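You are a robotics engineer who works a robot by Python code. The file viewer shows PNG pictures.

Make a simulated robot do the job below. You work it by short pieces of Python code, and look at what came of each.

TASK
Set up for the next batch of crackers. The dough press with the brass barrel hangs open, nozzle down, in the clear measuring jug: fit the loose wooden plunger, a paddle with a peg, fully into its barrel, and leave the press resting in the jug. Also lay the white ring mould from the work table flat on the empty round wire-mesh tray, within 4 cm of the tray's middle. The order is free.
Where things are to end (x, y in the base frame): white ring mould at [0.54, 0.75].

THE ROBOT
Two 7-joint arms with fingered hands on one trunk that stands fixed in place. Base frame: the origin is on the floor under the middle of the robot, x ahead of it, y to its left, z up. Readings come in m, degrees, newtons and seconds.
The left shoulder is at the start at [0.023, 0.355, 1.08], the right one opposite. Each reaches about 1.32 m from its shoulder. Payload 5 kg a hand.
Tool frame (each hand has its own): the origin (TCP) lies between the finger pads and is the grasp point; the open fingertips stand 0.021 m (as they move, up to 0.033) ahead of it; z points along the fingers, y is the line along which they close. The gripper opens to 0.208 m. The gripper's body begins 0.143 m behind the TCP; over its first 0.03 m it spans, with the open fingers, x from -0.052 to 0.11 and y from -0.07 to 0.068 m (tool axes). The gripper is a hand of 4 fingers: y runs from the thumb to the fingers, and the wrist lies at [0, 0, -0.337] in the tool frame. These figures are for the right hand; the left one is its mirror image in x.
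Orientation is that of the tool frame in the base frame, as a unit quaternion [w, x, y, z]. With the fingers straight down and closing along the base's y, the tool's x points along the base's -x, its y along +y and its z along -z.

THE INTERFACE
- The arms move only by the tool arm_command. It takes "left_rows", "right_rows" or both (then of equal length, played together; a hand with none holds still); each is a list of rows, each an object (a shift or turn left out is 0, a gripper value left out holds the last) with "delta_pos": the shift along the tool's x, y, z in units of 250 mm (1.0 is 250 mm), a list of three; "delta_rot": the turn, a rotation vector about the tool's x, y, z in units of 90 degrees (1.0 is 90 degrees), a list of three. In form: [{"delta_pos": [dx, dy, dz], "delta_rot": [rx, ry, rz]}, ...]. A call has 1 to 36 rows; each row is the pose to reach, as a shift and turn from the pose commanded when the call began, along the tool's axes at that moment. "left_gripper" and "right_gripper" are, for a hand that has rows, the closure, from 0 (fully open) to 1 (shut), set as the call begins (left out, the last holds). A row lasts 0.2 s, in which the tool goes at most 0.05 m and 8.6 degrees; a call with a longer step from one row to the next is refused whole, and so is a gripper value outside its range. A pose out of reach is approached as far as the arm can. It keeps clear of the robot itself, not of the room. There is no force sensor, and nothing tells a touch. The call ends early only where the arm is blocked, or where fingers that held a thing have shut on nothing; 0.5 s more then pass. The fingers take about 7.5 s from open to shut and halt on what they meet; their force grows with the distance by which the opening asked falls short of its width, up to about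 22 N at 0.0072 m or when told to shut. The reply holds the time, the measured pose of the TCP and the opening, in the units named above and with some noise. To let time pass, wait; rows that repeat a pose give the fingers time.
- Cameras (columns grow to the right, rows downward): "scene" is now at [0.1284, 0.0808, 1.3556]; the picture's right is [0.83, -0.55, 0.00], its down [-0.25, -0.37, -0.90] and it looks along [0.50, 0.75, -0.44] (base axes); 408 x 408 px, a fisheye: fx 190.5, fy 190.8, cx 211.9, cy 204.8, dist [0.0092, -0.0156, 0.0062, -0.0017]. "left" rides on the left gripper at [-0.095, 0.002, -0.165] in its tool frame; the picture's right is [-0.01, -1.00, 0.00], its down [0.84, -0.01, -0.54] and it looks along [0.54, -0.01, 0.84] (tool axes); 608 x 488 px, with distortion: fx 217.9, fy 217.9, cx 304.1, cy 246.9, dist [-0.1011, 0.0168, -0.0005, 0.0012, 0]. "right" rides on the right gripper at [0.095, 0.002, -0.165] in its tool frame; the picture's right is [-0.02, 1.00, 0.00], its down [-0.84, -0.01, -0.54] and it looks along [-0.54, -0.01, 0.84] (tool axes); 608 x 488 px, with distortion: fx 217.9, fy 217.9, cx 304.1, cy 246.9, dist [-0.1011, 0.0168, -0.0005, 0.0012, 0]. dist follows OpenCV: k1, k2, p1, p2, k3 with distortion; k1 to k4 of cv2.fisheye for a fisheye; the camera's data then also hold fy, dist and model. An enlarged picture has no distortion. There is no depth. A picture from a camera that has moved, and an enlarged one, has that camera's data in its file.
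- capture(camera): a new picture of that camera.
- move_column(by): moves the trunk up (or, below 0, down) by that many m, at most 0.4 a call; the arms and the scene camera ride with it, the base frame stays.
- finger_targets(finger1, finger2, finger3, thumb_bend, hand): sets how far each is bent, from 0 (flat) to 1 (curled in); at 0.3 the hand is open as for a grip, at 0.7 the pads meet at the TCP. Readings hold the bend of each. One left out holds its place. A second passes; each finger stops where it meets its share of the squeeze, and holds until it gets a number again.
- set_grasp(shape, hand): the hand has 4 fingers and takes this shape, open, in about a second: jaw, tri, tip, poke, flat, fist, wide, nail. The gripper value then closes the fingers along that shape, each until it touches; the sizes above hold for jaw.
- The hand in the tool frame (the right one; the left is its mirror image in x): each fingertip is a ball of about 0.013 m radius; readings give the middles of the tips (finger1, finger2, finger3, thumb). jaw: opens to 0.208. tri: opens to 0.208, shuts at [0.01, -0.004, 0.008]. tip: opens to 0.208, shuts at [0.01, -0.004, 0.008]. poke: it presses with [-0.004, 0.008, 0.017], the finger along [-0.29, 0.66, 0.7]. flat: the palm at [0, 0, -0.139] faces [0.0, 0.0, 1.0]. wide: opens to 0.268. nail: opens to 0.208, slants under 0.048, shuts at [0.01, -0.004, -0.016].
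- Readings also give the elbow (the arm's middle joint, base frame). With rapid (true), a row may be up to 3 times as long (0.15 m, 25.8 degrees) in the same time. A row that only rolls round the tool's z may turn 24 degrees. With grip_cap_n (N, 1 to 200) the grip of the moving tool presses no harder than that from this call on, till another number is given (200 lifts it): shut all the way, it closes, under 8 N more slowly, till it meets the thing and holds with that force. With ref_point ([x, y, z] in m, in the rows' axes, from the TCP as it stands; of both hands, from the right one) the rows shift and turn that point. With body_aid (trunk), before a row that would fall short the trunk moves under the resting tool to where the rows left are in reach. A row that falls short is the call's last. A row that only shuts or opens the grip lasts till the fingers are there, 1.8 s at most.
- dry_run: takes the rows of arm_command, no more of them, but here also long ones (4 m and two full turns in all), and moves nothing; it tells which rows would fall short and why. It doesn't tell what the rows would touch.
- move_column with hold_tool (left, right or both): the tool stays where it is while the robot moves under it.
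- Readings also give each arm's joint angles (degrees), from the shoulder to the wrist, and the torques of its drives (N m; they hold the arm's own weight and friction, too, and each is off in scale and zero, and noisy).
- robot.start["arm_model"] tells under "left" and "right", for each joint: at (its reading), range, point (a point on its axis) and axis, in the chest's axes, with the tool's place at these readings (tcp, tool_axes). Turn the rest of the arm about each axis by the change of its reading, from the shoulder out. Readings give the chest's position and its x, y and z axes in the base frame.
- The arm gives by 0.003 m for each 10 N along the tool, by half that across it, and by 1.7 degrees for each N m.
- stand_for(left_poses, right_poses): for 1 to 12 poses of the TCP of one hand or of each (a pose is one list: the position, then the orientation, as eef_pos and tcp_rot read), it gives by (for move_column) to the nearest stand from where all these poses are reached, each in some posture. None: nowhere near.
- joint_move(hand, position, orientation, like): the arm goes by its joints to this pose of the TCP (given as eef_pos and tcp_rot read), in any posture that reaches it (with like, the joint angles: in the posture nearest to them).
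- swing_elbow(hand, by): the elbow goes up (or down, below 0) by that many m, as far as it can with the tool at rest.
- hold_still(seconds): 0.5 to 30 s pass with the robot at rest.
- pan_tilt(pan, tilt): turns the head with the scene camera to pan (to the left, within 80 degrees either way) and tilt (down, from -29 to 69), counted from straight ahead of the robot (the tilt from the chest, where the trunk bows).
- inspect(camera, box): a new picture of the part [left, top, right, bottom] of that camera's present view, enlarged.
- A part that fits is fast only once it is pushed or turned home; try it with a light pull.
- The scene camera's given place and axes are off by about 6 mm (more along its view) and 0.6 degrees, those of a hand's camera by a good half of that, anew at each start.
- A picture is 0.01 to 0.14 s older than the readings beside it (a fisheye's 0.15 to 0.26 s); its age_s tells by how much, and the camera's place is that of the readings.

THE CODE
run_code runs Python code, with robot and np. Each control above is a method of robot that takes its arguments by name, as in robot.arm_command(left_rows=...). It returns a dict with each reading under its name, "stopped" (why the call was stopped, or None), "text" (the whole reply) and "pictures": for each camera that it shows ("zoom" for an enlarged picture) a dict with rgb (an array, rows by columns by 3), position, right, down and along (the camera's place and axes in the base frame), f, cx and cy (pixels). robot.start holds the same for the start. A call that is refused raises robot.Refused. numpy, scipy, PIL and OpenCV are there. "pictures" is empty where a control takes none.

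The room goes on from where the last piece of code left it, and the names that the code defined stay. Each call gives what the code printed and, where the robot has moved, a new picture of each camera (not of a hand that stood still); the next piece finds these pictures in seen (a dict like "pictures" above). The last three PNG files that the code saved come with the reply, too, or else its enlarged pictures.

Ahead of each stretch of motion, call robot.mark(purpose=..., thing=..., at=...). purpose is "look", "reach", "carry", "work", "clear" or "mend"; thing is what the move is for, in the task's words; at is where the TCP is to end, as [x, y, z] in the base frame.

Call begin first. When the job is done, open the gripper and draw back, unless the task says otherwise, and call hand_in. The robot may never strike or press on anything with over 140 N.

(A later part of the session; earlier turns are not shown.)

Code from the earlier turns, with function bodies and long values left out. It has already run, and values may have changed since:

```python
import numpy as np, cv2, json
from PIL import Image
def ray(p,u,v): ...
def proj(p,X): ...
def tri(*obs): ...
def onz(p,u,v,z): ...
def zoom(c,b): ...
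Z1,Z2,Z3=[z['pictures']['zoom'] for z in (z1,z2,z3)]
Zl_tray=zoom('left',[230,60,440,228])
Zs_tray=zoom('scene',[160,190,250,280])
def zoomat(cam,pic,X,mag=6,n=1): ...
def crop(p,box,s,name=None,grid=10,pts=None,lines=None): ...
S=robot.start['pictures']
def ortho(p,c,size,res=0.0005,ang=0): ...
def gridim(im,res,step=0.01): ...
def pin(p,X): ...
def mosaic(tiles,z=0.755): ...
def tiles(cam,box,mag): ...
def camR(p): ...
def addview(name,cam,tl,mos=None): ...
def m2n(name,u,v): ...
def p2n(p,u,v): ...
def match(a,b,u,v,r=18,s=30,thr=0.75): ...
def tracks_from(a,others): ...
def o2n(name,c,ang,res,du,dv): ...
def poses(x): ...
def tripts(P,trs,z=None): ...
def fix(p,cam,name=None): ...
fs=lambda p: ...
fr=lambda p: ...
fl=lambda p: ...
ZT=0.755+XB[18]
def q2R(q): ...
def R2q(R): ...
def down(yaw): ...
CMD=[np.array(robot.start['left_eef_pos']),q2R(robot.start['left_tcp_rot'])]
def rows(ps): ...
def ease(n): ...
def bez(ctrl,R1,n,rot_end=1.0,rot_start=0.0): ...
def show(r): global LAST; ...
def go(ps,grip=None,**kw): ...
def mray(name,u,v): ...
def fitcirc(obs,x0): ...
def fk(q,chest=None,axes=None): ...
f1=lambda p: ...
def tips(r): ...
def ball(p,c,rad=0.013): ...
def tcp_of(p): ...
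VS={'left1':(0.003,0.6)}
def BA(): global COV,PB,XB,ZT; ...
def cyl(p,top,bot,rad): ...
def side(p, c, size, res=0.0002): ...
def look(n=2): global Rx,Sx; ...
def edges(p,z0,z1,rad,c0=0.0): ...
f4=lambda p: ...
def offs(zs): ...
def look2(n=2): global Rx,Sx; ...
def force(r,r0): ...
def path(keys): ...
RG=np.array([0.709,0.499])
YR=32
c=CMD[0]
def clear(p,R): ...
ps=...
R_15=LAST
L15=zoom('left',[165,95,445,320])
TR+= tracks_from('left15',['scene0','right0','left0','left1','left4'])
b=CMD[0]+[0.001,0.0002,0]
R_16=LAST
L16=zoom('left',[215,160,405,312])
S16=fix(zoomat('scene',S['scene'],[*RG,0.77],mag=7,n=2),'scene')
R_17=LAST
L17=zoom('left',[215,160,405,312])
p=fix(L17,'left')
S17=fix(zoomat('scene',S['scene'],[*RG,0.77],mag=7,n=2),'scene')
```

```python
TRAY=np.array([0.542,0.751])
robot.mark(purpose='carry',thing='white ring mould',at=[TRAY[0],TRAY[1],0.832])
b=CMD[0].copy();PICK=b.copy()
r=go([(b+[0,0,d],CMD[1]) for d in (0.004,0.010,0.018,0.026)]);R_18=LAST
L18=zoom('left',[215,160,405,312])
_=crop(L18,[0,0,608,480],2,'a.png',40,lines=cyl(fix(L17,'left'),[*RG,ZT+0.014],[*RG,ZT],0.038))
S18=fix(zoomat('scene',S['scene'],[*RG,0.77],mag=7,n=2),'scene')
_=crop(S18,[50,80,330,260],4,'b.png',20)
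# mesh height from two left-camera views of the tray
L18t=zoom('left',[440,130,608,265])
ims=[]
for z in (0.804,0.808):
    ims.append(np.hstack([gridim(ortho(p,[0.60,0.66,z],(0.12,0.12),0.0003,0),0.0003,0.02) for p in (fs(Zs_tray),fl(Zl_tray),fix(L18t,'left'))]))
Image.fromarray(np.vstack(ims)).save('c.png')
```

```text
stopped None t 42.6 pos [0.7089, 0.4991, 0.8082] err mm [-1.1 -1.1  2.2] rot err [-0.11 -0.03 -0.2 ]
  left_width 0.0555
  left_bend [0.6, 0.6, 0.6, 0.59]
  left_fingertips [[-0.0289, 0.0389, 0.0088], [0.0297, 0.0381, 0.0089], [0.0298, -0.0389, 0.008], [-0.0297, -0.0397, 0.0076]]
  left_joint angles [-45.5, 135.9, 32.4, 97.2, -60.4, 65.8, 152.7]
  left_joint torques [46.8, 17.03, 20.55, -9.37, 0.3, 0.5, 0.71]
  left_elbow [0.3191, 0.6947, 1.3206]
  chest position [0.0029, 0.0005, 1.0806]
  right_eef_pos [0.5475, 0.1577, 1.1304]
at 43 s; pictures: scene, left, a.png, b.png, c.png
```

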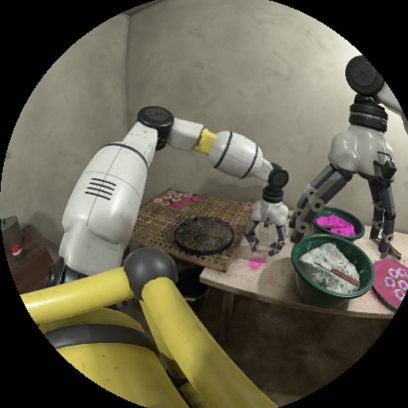

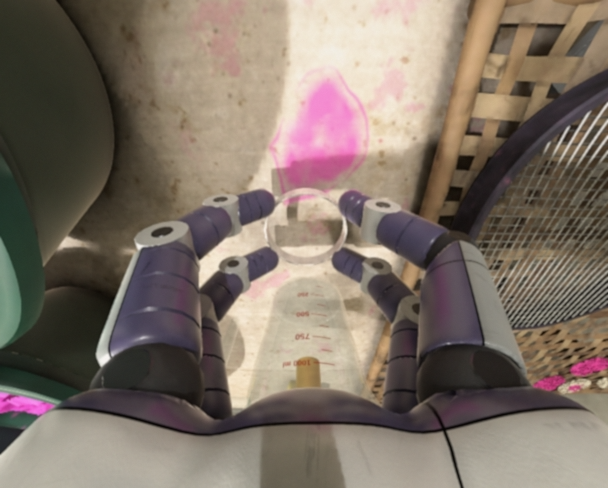

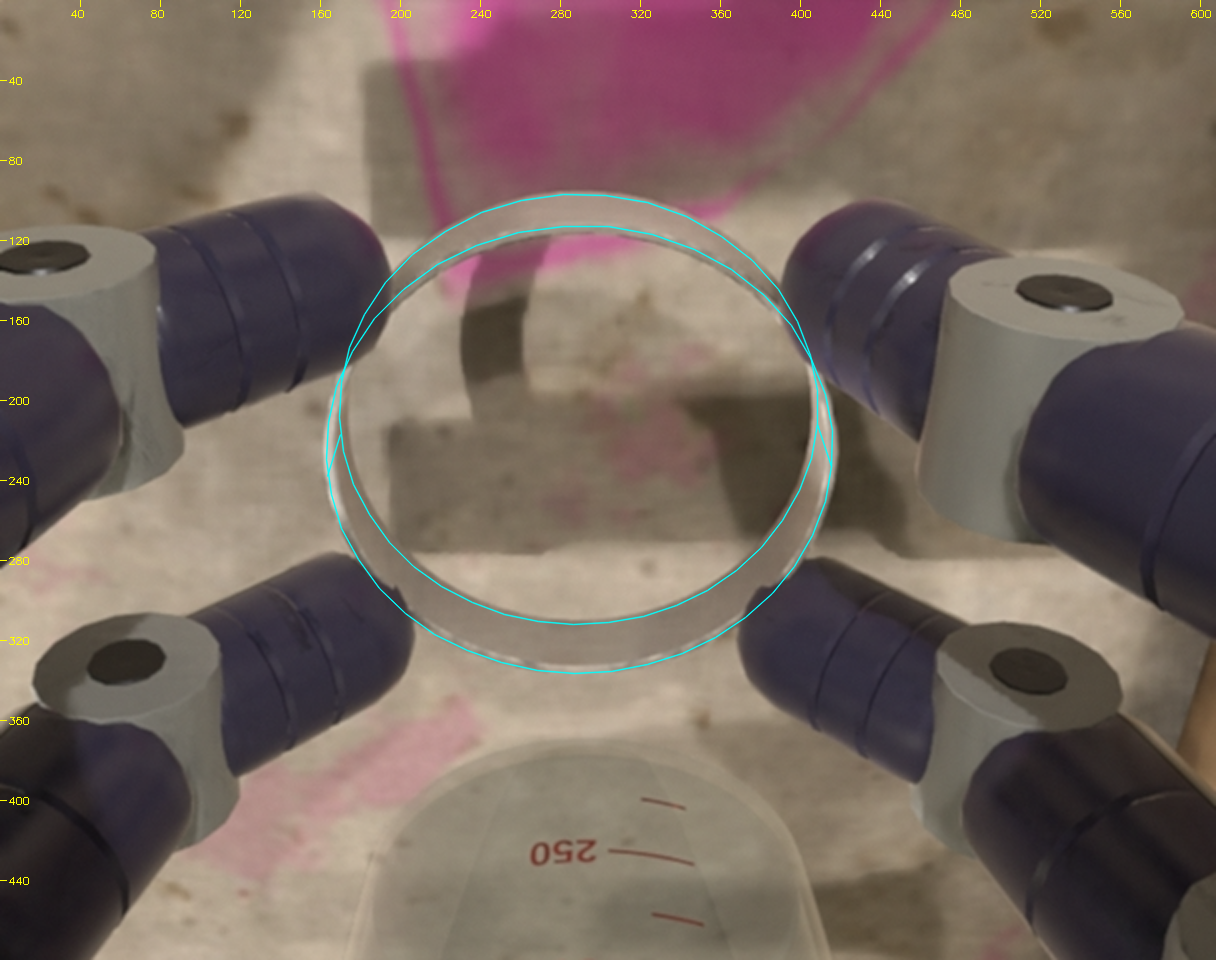

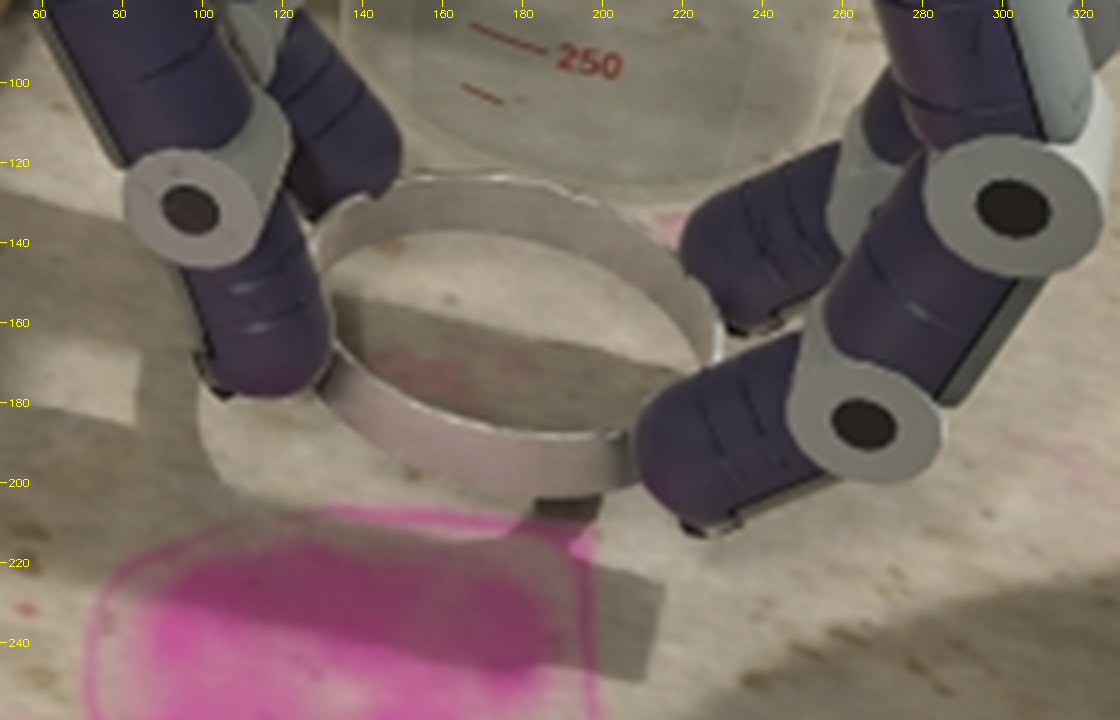

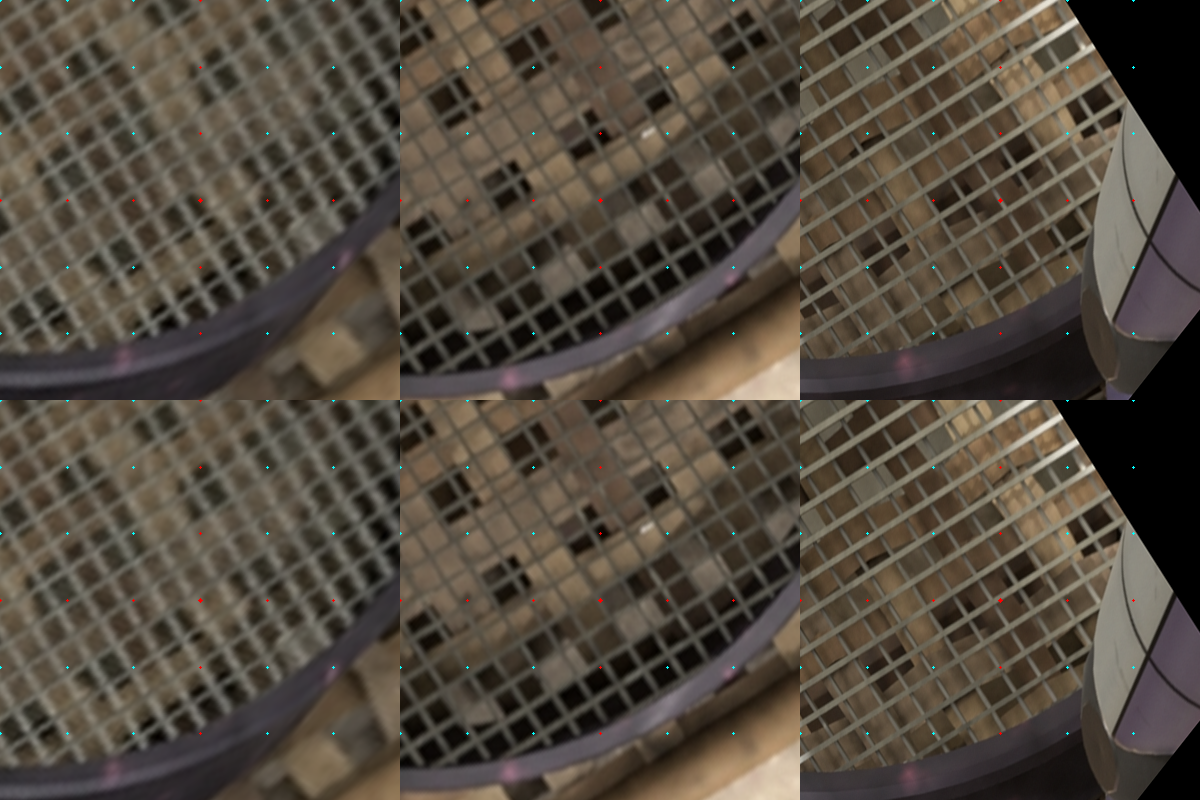

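```python
E=np.array([TRAY[0]+0.001,TRAY[1]+0.001,0.840])
ps=bez([[0.70,0.50,0.92],[0.61,0.62,0.90],[E[0],E[1],0.90],E],down(YR),19)
for p,R in ps: print(p.round(3),clear(p,R),round(np.linalg.norm(p[:2]-TRAY)-0.15-0.09,3))
d=robot.dry_run(left_rows=rows(ps))['text'];print(d)
assert d.startswith('every row') and min(clear(p,R).min() for p,R in ps)>0.02
r=go(ps);R_19=LAST
L19=zoom('left',[150,30,460,279])
ims=[]
for z in (0.803,0.807):
    ims.append(np.hstack([gridim(ortho(p,[0.465,0.70,z],(0.15,0.12),0.00025,0),0.00025,0.02) for p in (fl(Zl_tray),fix(L19,'left'))]))
Image.fromarray(np.vstack(ims)).save('a.png')
S19=fix(zoomat('scene',S['scene'],[*TRAY,0.82],mag=7,n=2),'scene')
_=crop(S19,[60,110,340,290],4,'b.png',20)
def hpg(im):
    g=im.astype(np.float32);g=(g[...,2]+g[...,1]-1.6*g[...,0]);return cv2.GaussianBlur(g,(0,0),1.5)-cv2.GaussianBlur(g,(0,0),10)
for z in np.arange(0.798,0.8121,0.001):
    A=[hpg(ortho(p,[0.465,0.70,z],(0.06,0.06),0.00025,0)) for p in (fl(Zl_tray),fix(L19,'left'),fs(Zs_tray))]
    print(round(z,3),np.corrcoef([a.ravel() for a in A])[[0,0,1],[1,2,2]].round(2))
```

```text
[0.71 0.5  0.81] [0.032 0.048 0.025] 0.062
[0.708 0.501 0.819] [0.033 0.052 0.025] 0.06
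[0.705 0.503 0.833] [0.035 0.054 0.028] 0.057
[0.7   0.509 0.848] [0.034 0.056 0.036] 0.049
[0.691 0.519 0.863] [0.033 0.058 0.052] 0.036
[0.679 0.534 0.876] [0.034 0.06  0.071] 0.016
[0.664 0.555 0.886] [0.036 0.061 0.097] -0.009
[0.646 0.58  0.892] [0.037 0.063 0.127] -0.04
[0.627 0.609 0.895] [0.046 0.064 0.16 ] -0.074
[0.608 0.639 0.895] [0.065 0.064 0.194] -0.109
[0.591 0.668 0.892] [0.085 0.064 0.226] -0.143
[0.575 0.694 0.887] [0.105 0.07  0.254] -0.174
[0.563 0.715 0.88 ] [0.124 0.081 0.277] -0.199
[0.554 0.732 0.872] [0.137 0.092 0.295] -0.217
[0.548 0.743 0.863] [0.146 0.101 0.306] -0.23
[0.545 0.749 0.855] [0.151 0.106 0.313] -0.236
[0.543 0.751 0.847] [0.154 0.108 0.316] -0.239
[0.543 0.752 0.842] [0.154 0.109 0.316] -0.239
[0.543 0.752 0.84 ] [0.154 0.109 0.316] -0.239
every row is in reach
left fingertips at the last pose, as now bent (base frame): [[0.539, 0.703, 0.834], [0.588, 0.733, 0.834], [0.547, 0.799, 0.834], [0.496, 0.769, 0.834]]
stopped None t 46.7 pos [0.5426, 0.75, 0.8403] err mm [-0.4 -2.   0.3] rot err [-0.14  0.08 -0.2 ]
  left_width 0.0555
  left_bend [0.6, 0.6, 0.6, 0.59]
  left_fingertips [[-0.0289, 0.0389, 0.0088], [0.0297, 0.0381, 0.0089], [0.0298, -0.0389, 0.008], [-0.0297, -0.0397, 0.0076]]
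  left_joint angles [-11.2, 102.2, 13.2, 104.3, -78.1, 88.2, 138.6]
  left_joint torques [26.93, 47.05, 25.5, -2.18, 0.08, 0.29, 0.76]
  left_elbow [0.081, 0.8526, 1.1882]
  chest position [0.003, 0.0006, 1.0804]
  right_eef_pos [0.5476, 0.1578, 1.1303]
0.798 [-0.19  0.04 -0.26]
0.799 [-0.09 -0.09 -0.07]
0.8 [0.04 0.   0.08]
0.801 [ 0.17  0.11 -0.  ]
0.802 [ 0.29 -0.13 -0.24]
0.803 [ 0.38 -0.46 -0.36]
0.804 [ 0.43 -0.56 -0.27]
0.805 [ 0.44 -0.38 -0.05]
0.806 [0.41 0.14 0.26]
0.807 [0.36 0.66 0.6 ]
0.808 [0.31 0.63 0.72]
0.809 [0.27 0.24 0.44]
0.81 [ 0.24 -0.1  -0.03]
0.811 [ 0.24 -0.23 -0.31]
0.812 [ 0.24 -0.08 -0.38]
at 47 s; pictures: scene, left, a.png, b.png
```

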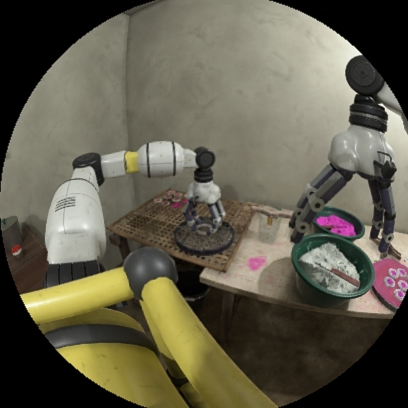

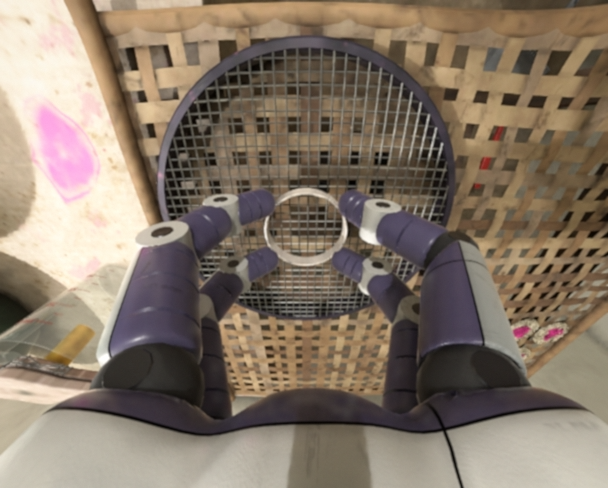

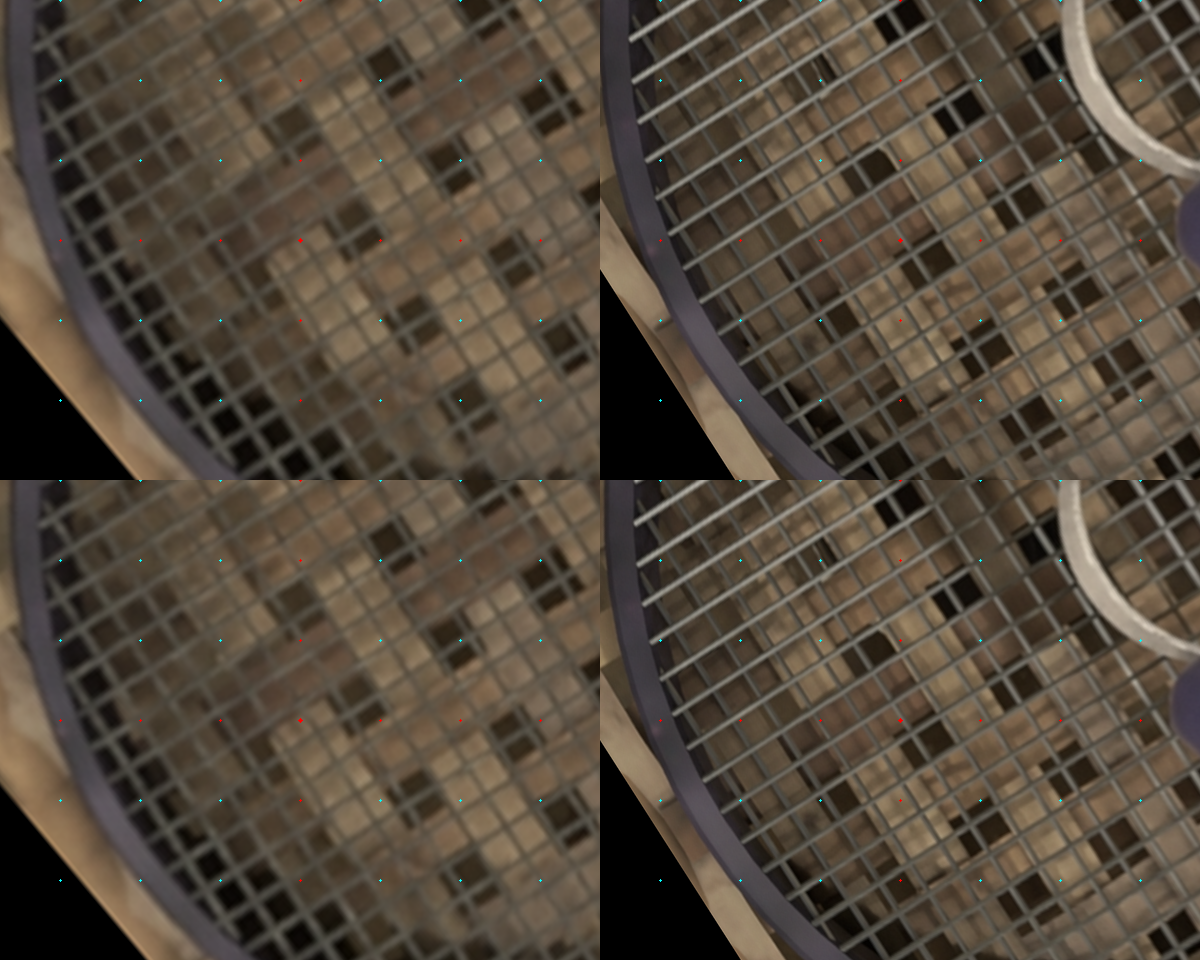

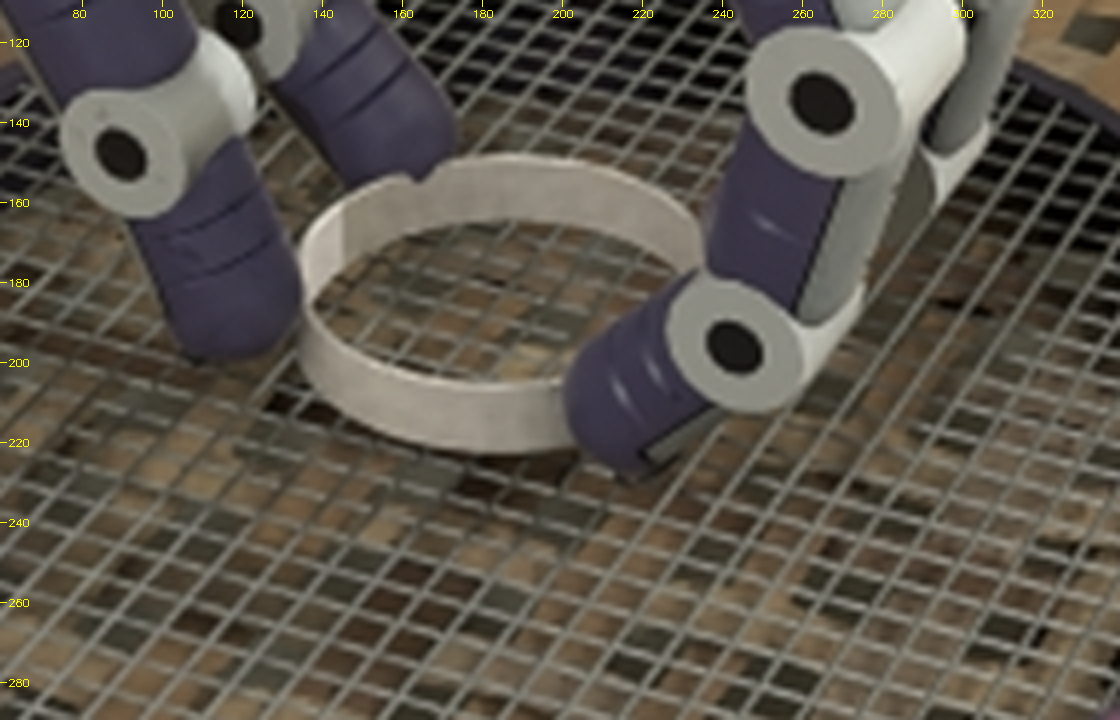

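```python
b=CMD[0].copy()
r=go([(b-[0,0,d],CMD[1]) for d in (0.003,0.006,0.0085)]);R_20=LAST
force(R_20,R_19)
S20=fix(zoomat('scene',S['scene'],[*TRAY,0.82],mag=7,n=2),'scene')
_=crop(S20,[60,110,340,290],4,'b.png',20,lines=cyl(S20,[0.5426,0.75,0.822],[0.5426,0.75,0.808],0.038)[1:2])
```

```text
stopped None t 47.5 pos [0.5434, 0.7517, 0.8342] err mm [ 0.4 -0.3  2.7] rot err [-0.14  0.08 -0.2 ]
  left_width 0.0555
  left_bend [0.6, 0.6, 0.6, 0.59]
  left_fingertips [[-0.0289, 0.0389, 0.0088], [0.0297, 0.0381, 0.0089], [0.0298, -0.0389, 0.008], [-0.0297, -0.0397, 0.0076]]
  left_joint angles [-11.6, 102.0, 12.9, 104.4, -78.5, 87.6, 138.7]
  left_joint torques [24.33, 45.16, 24.31, -1.0, 0.14, 0.2, 0.77]
  left_elbow [0.0823, 0.8514, 1.1866]
  chest position [0.0029, 0.0004, 1.0805]
  right_eef_pos [0.5476, 0.1576, 1.1304]
dtau [-2.6 -1.9 -1.2  1.2  0.1 -0.1  0. ] Jz [ 0.52  0.39  0.49 -0.09  0.    0.   -0.  ] upward force on hand ~ 4.1
at 48 s; pictures: scene, left, b.png
```

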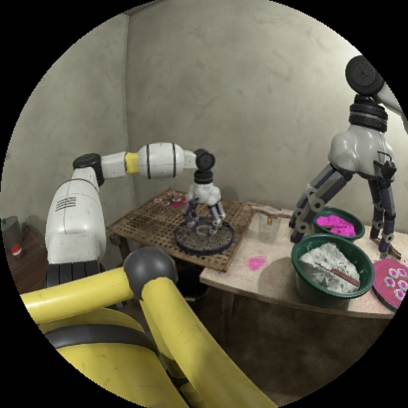

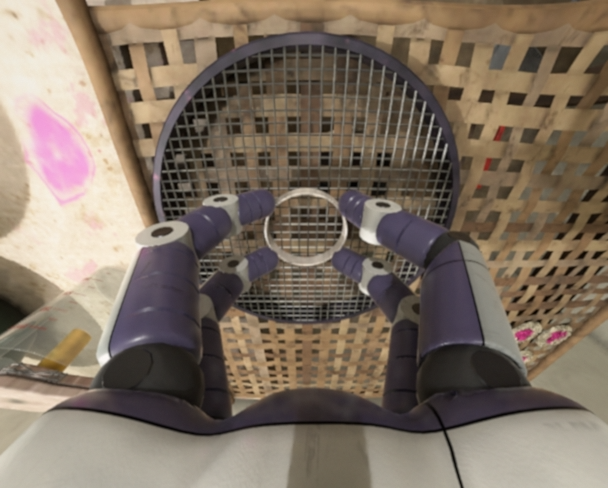

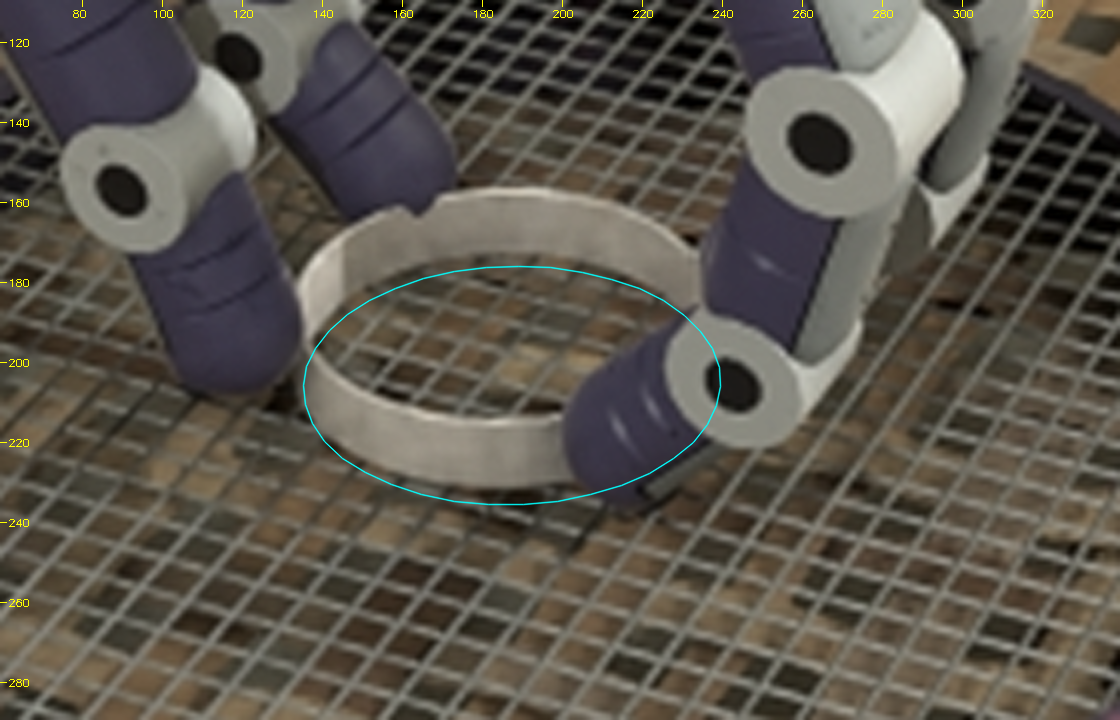

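```python
robot.mark(purpose='clear',thing='white ring mould',at=[0.52,0.77,1.03])
b=CMD[0].copy()
r=go([(b+[0,0,d],CMD[1]) for d in (0.0,0.0005,0.002,0.004)],0.62)
r=go(bez([b+[0,0,0.12],[0.52,0.77,1.03]],CMD[1],14),0.25);R_21=LAST
Lf=zoom('left',[190,40,420,225]);Sf=fix(zoomat('scene',S['scene'],[*TRAY,0.81],mag=4.5,n=2),'scene')
ims=[gridim(ortho(p,[0.54,0.75,0.809],(0.36,0.36),0.0006,0),0.0006,0.02) for p in (Sf,fix(Lf,'left'))]
Image.fromarray(np.hstack(ims)).save('b.png')
look2()
Zf=zoom('scene',[225,190,305,280]);Zt=zoom('scene',[160,190,250,280])
Image.fromarray(np.vstack([np.hstack([Zs_tray['rgb'],Z1['rgb']]),np.hstack([Zt['rgb'],Zf['rgb']])])).save('c.png')
```

```text
stopped None t 50.4 pos [0.5439, 0.7501, 0.8374] err mm [ 0.9 -1.9  1.9] rot err [-0.14  0.08 -0.2 ]
  left_width 0.0782
  left_bend [0.55, 0.55, 0.55, 0.55]
  left_fingertips [[-0.0291, 0.0507, 0.0098], [0.0291, 0.0515, 0.0092], [0.0289, -0.0506, 0.0095], [-0.0302, -0.0518, 0.0083]]
  left_joint angles [-11.4, 102.2, 12.9, 104.4, -78.3, 87.7, 138.7]
  left_joint torques [26.24, 46.36, 25.44, -2.5, 0.34, 0.45, 0.67]
  left_elbow [0.0811, 0.8523, 1.1865]
  chest position [0.003, 0.0005, 1.0804]
  right_eef_pos [0.5476, 0.1577, 1.1304]
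stopped None t 53.5 pos [0.521, 0.7676, 1.0316] err mm [ 1.  -2.4  1.6] rot err [-0.11 -0.03 -0.2 ]
  left_width 0.1496
  left_bend [0.4, 0.4, 0.4, 0.42]
  left_fingertips [[-0.0285, 0.0896, 0.008], [0.0294, 0.0893, 0.0084], [0.0292, -0.0898, 0.0077], [-0.0301, -0.0906, 0.0082]]
  left_joint angles [-2.4, 109.1, 18.6, 96.5, -68.8, 102.3, 134.4]
  left_joint torques [24.29, 48.02, 24.19, -5.5, 0.28, 0.48, 0.85]
  left_elbow [0.0669, 0.8308, 1.2524]
  chest position [0.003, 0.0006, 1.081]
  right_eef_pos [0.5476, 0.1578, 1.1302]
at 56 s; pictures: scene, left, b.png, a.png, c.png
```

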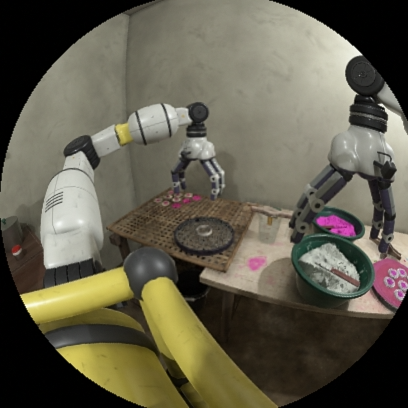

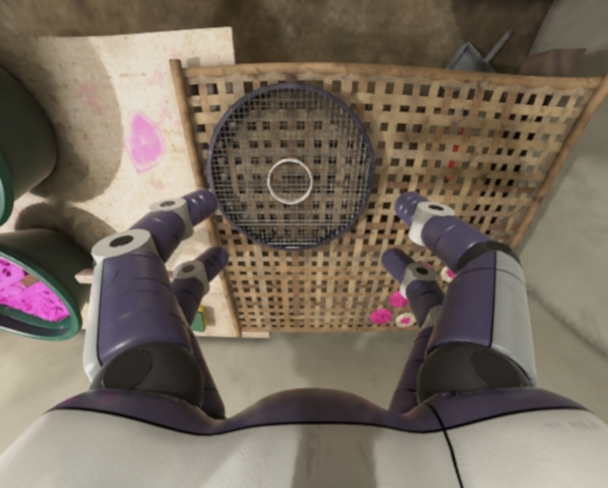

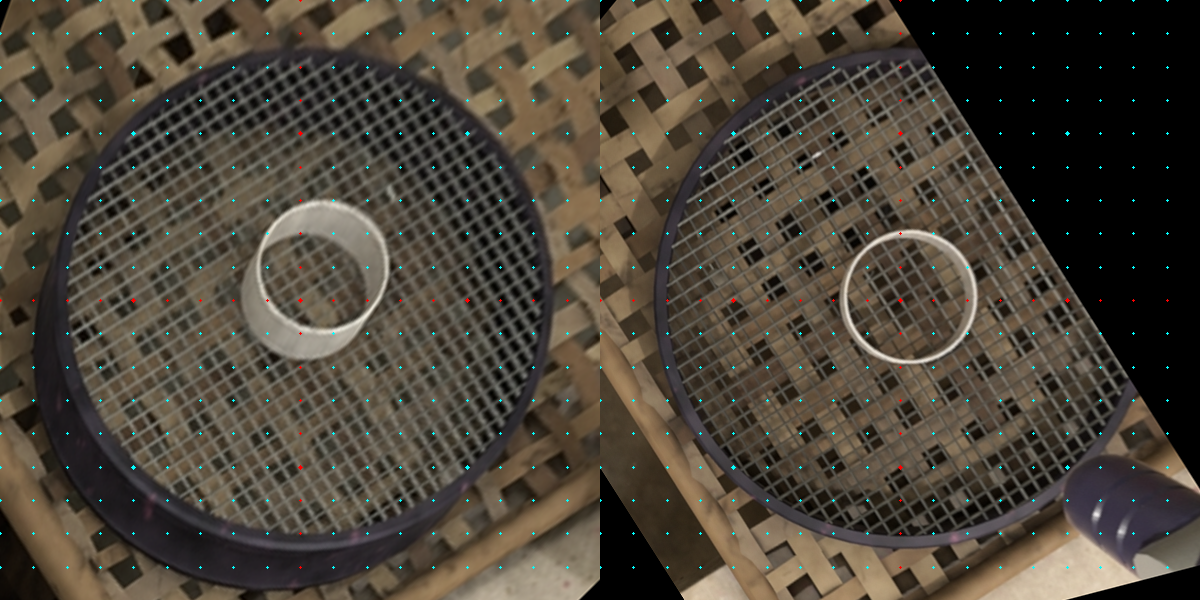

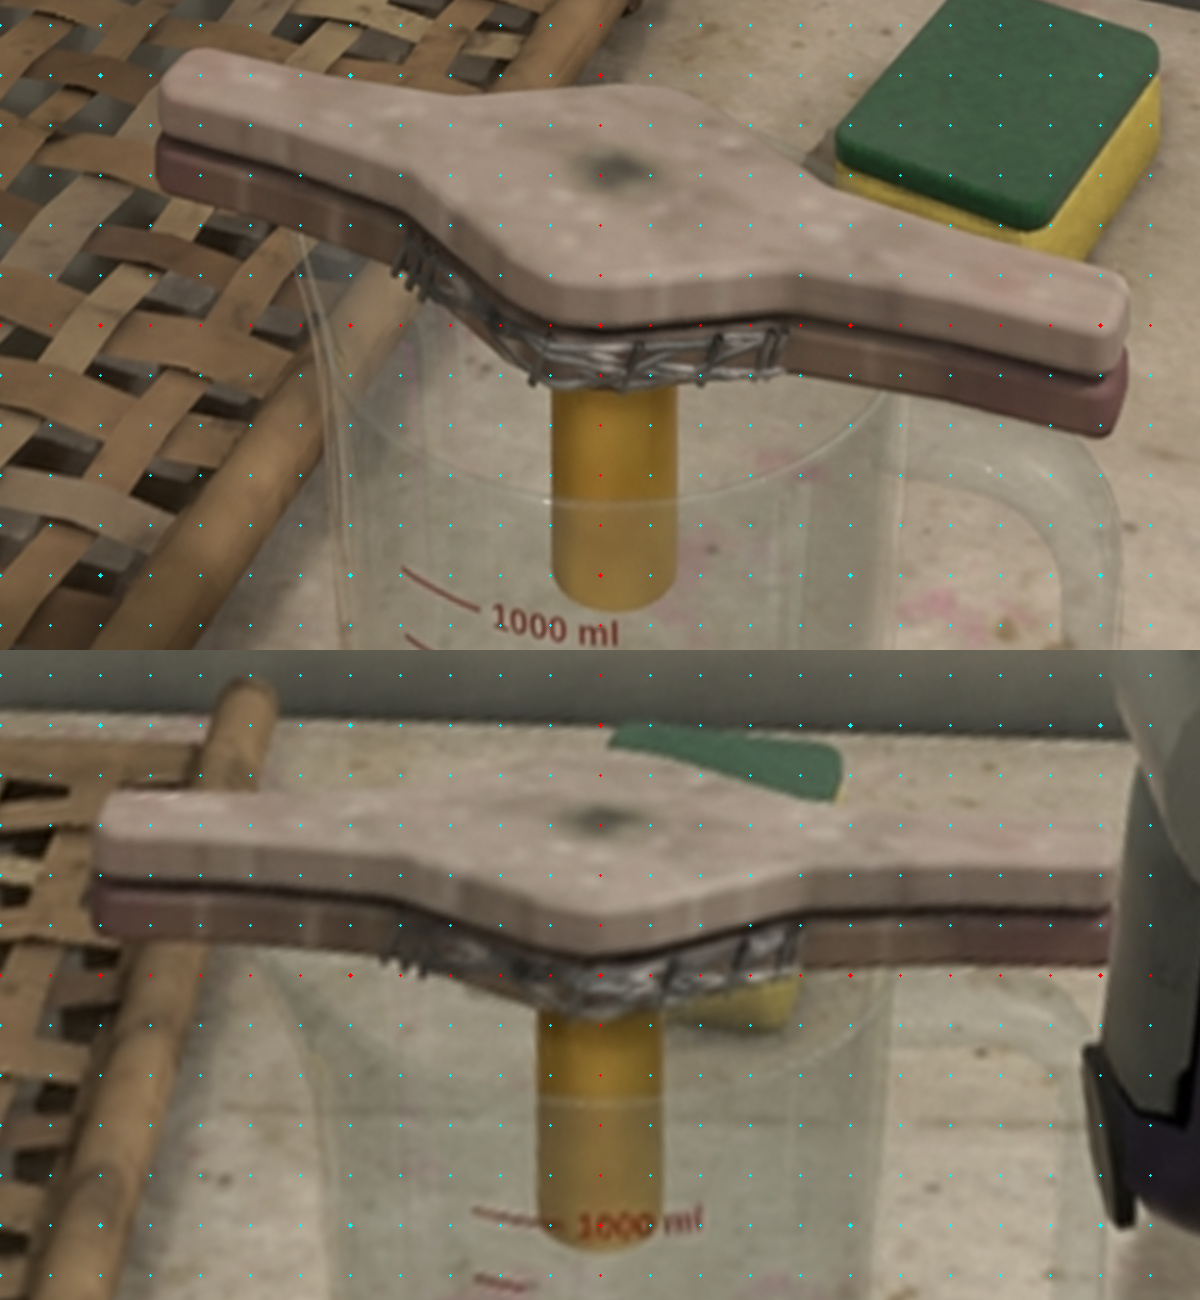

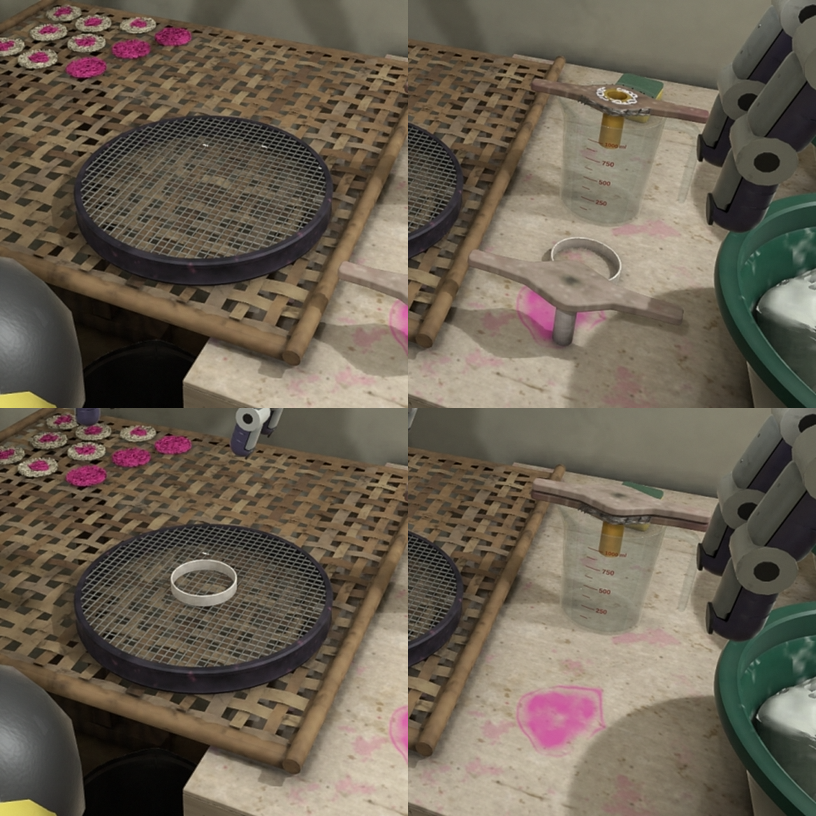

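Request:
hand_in()

```text
Handed in.
```

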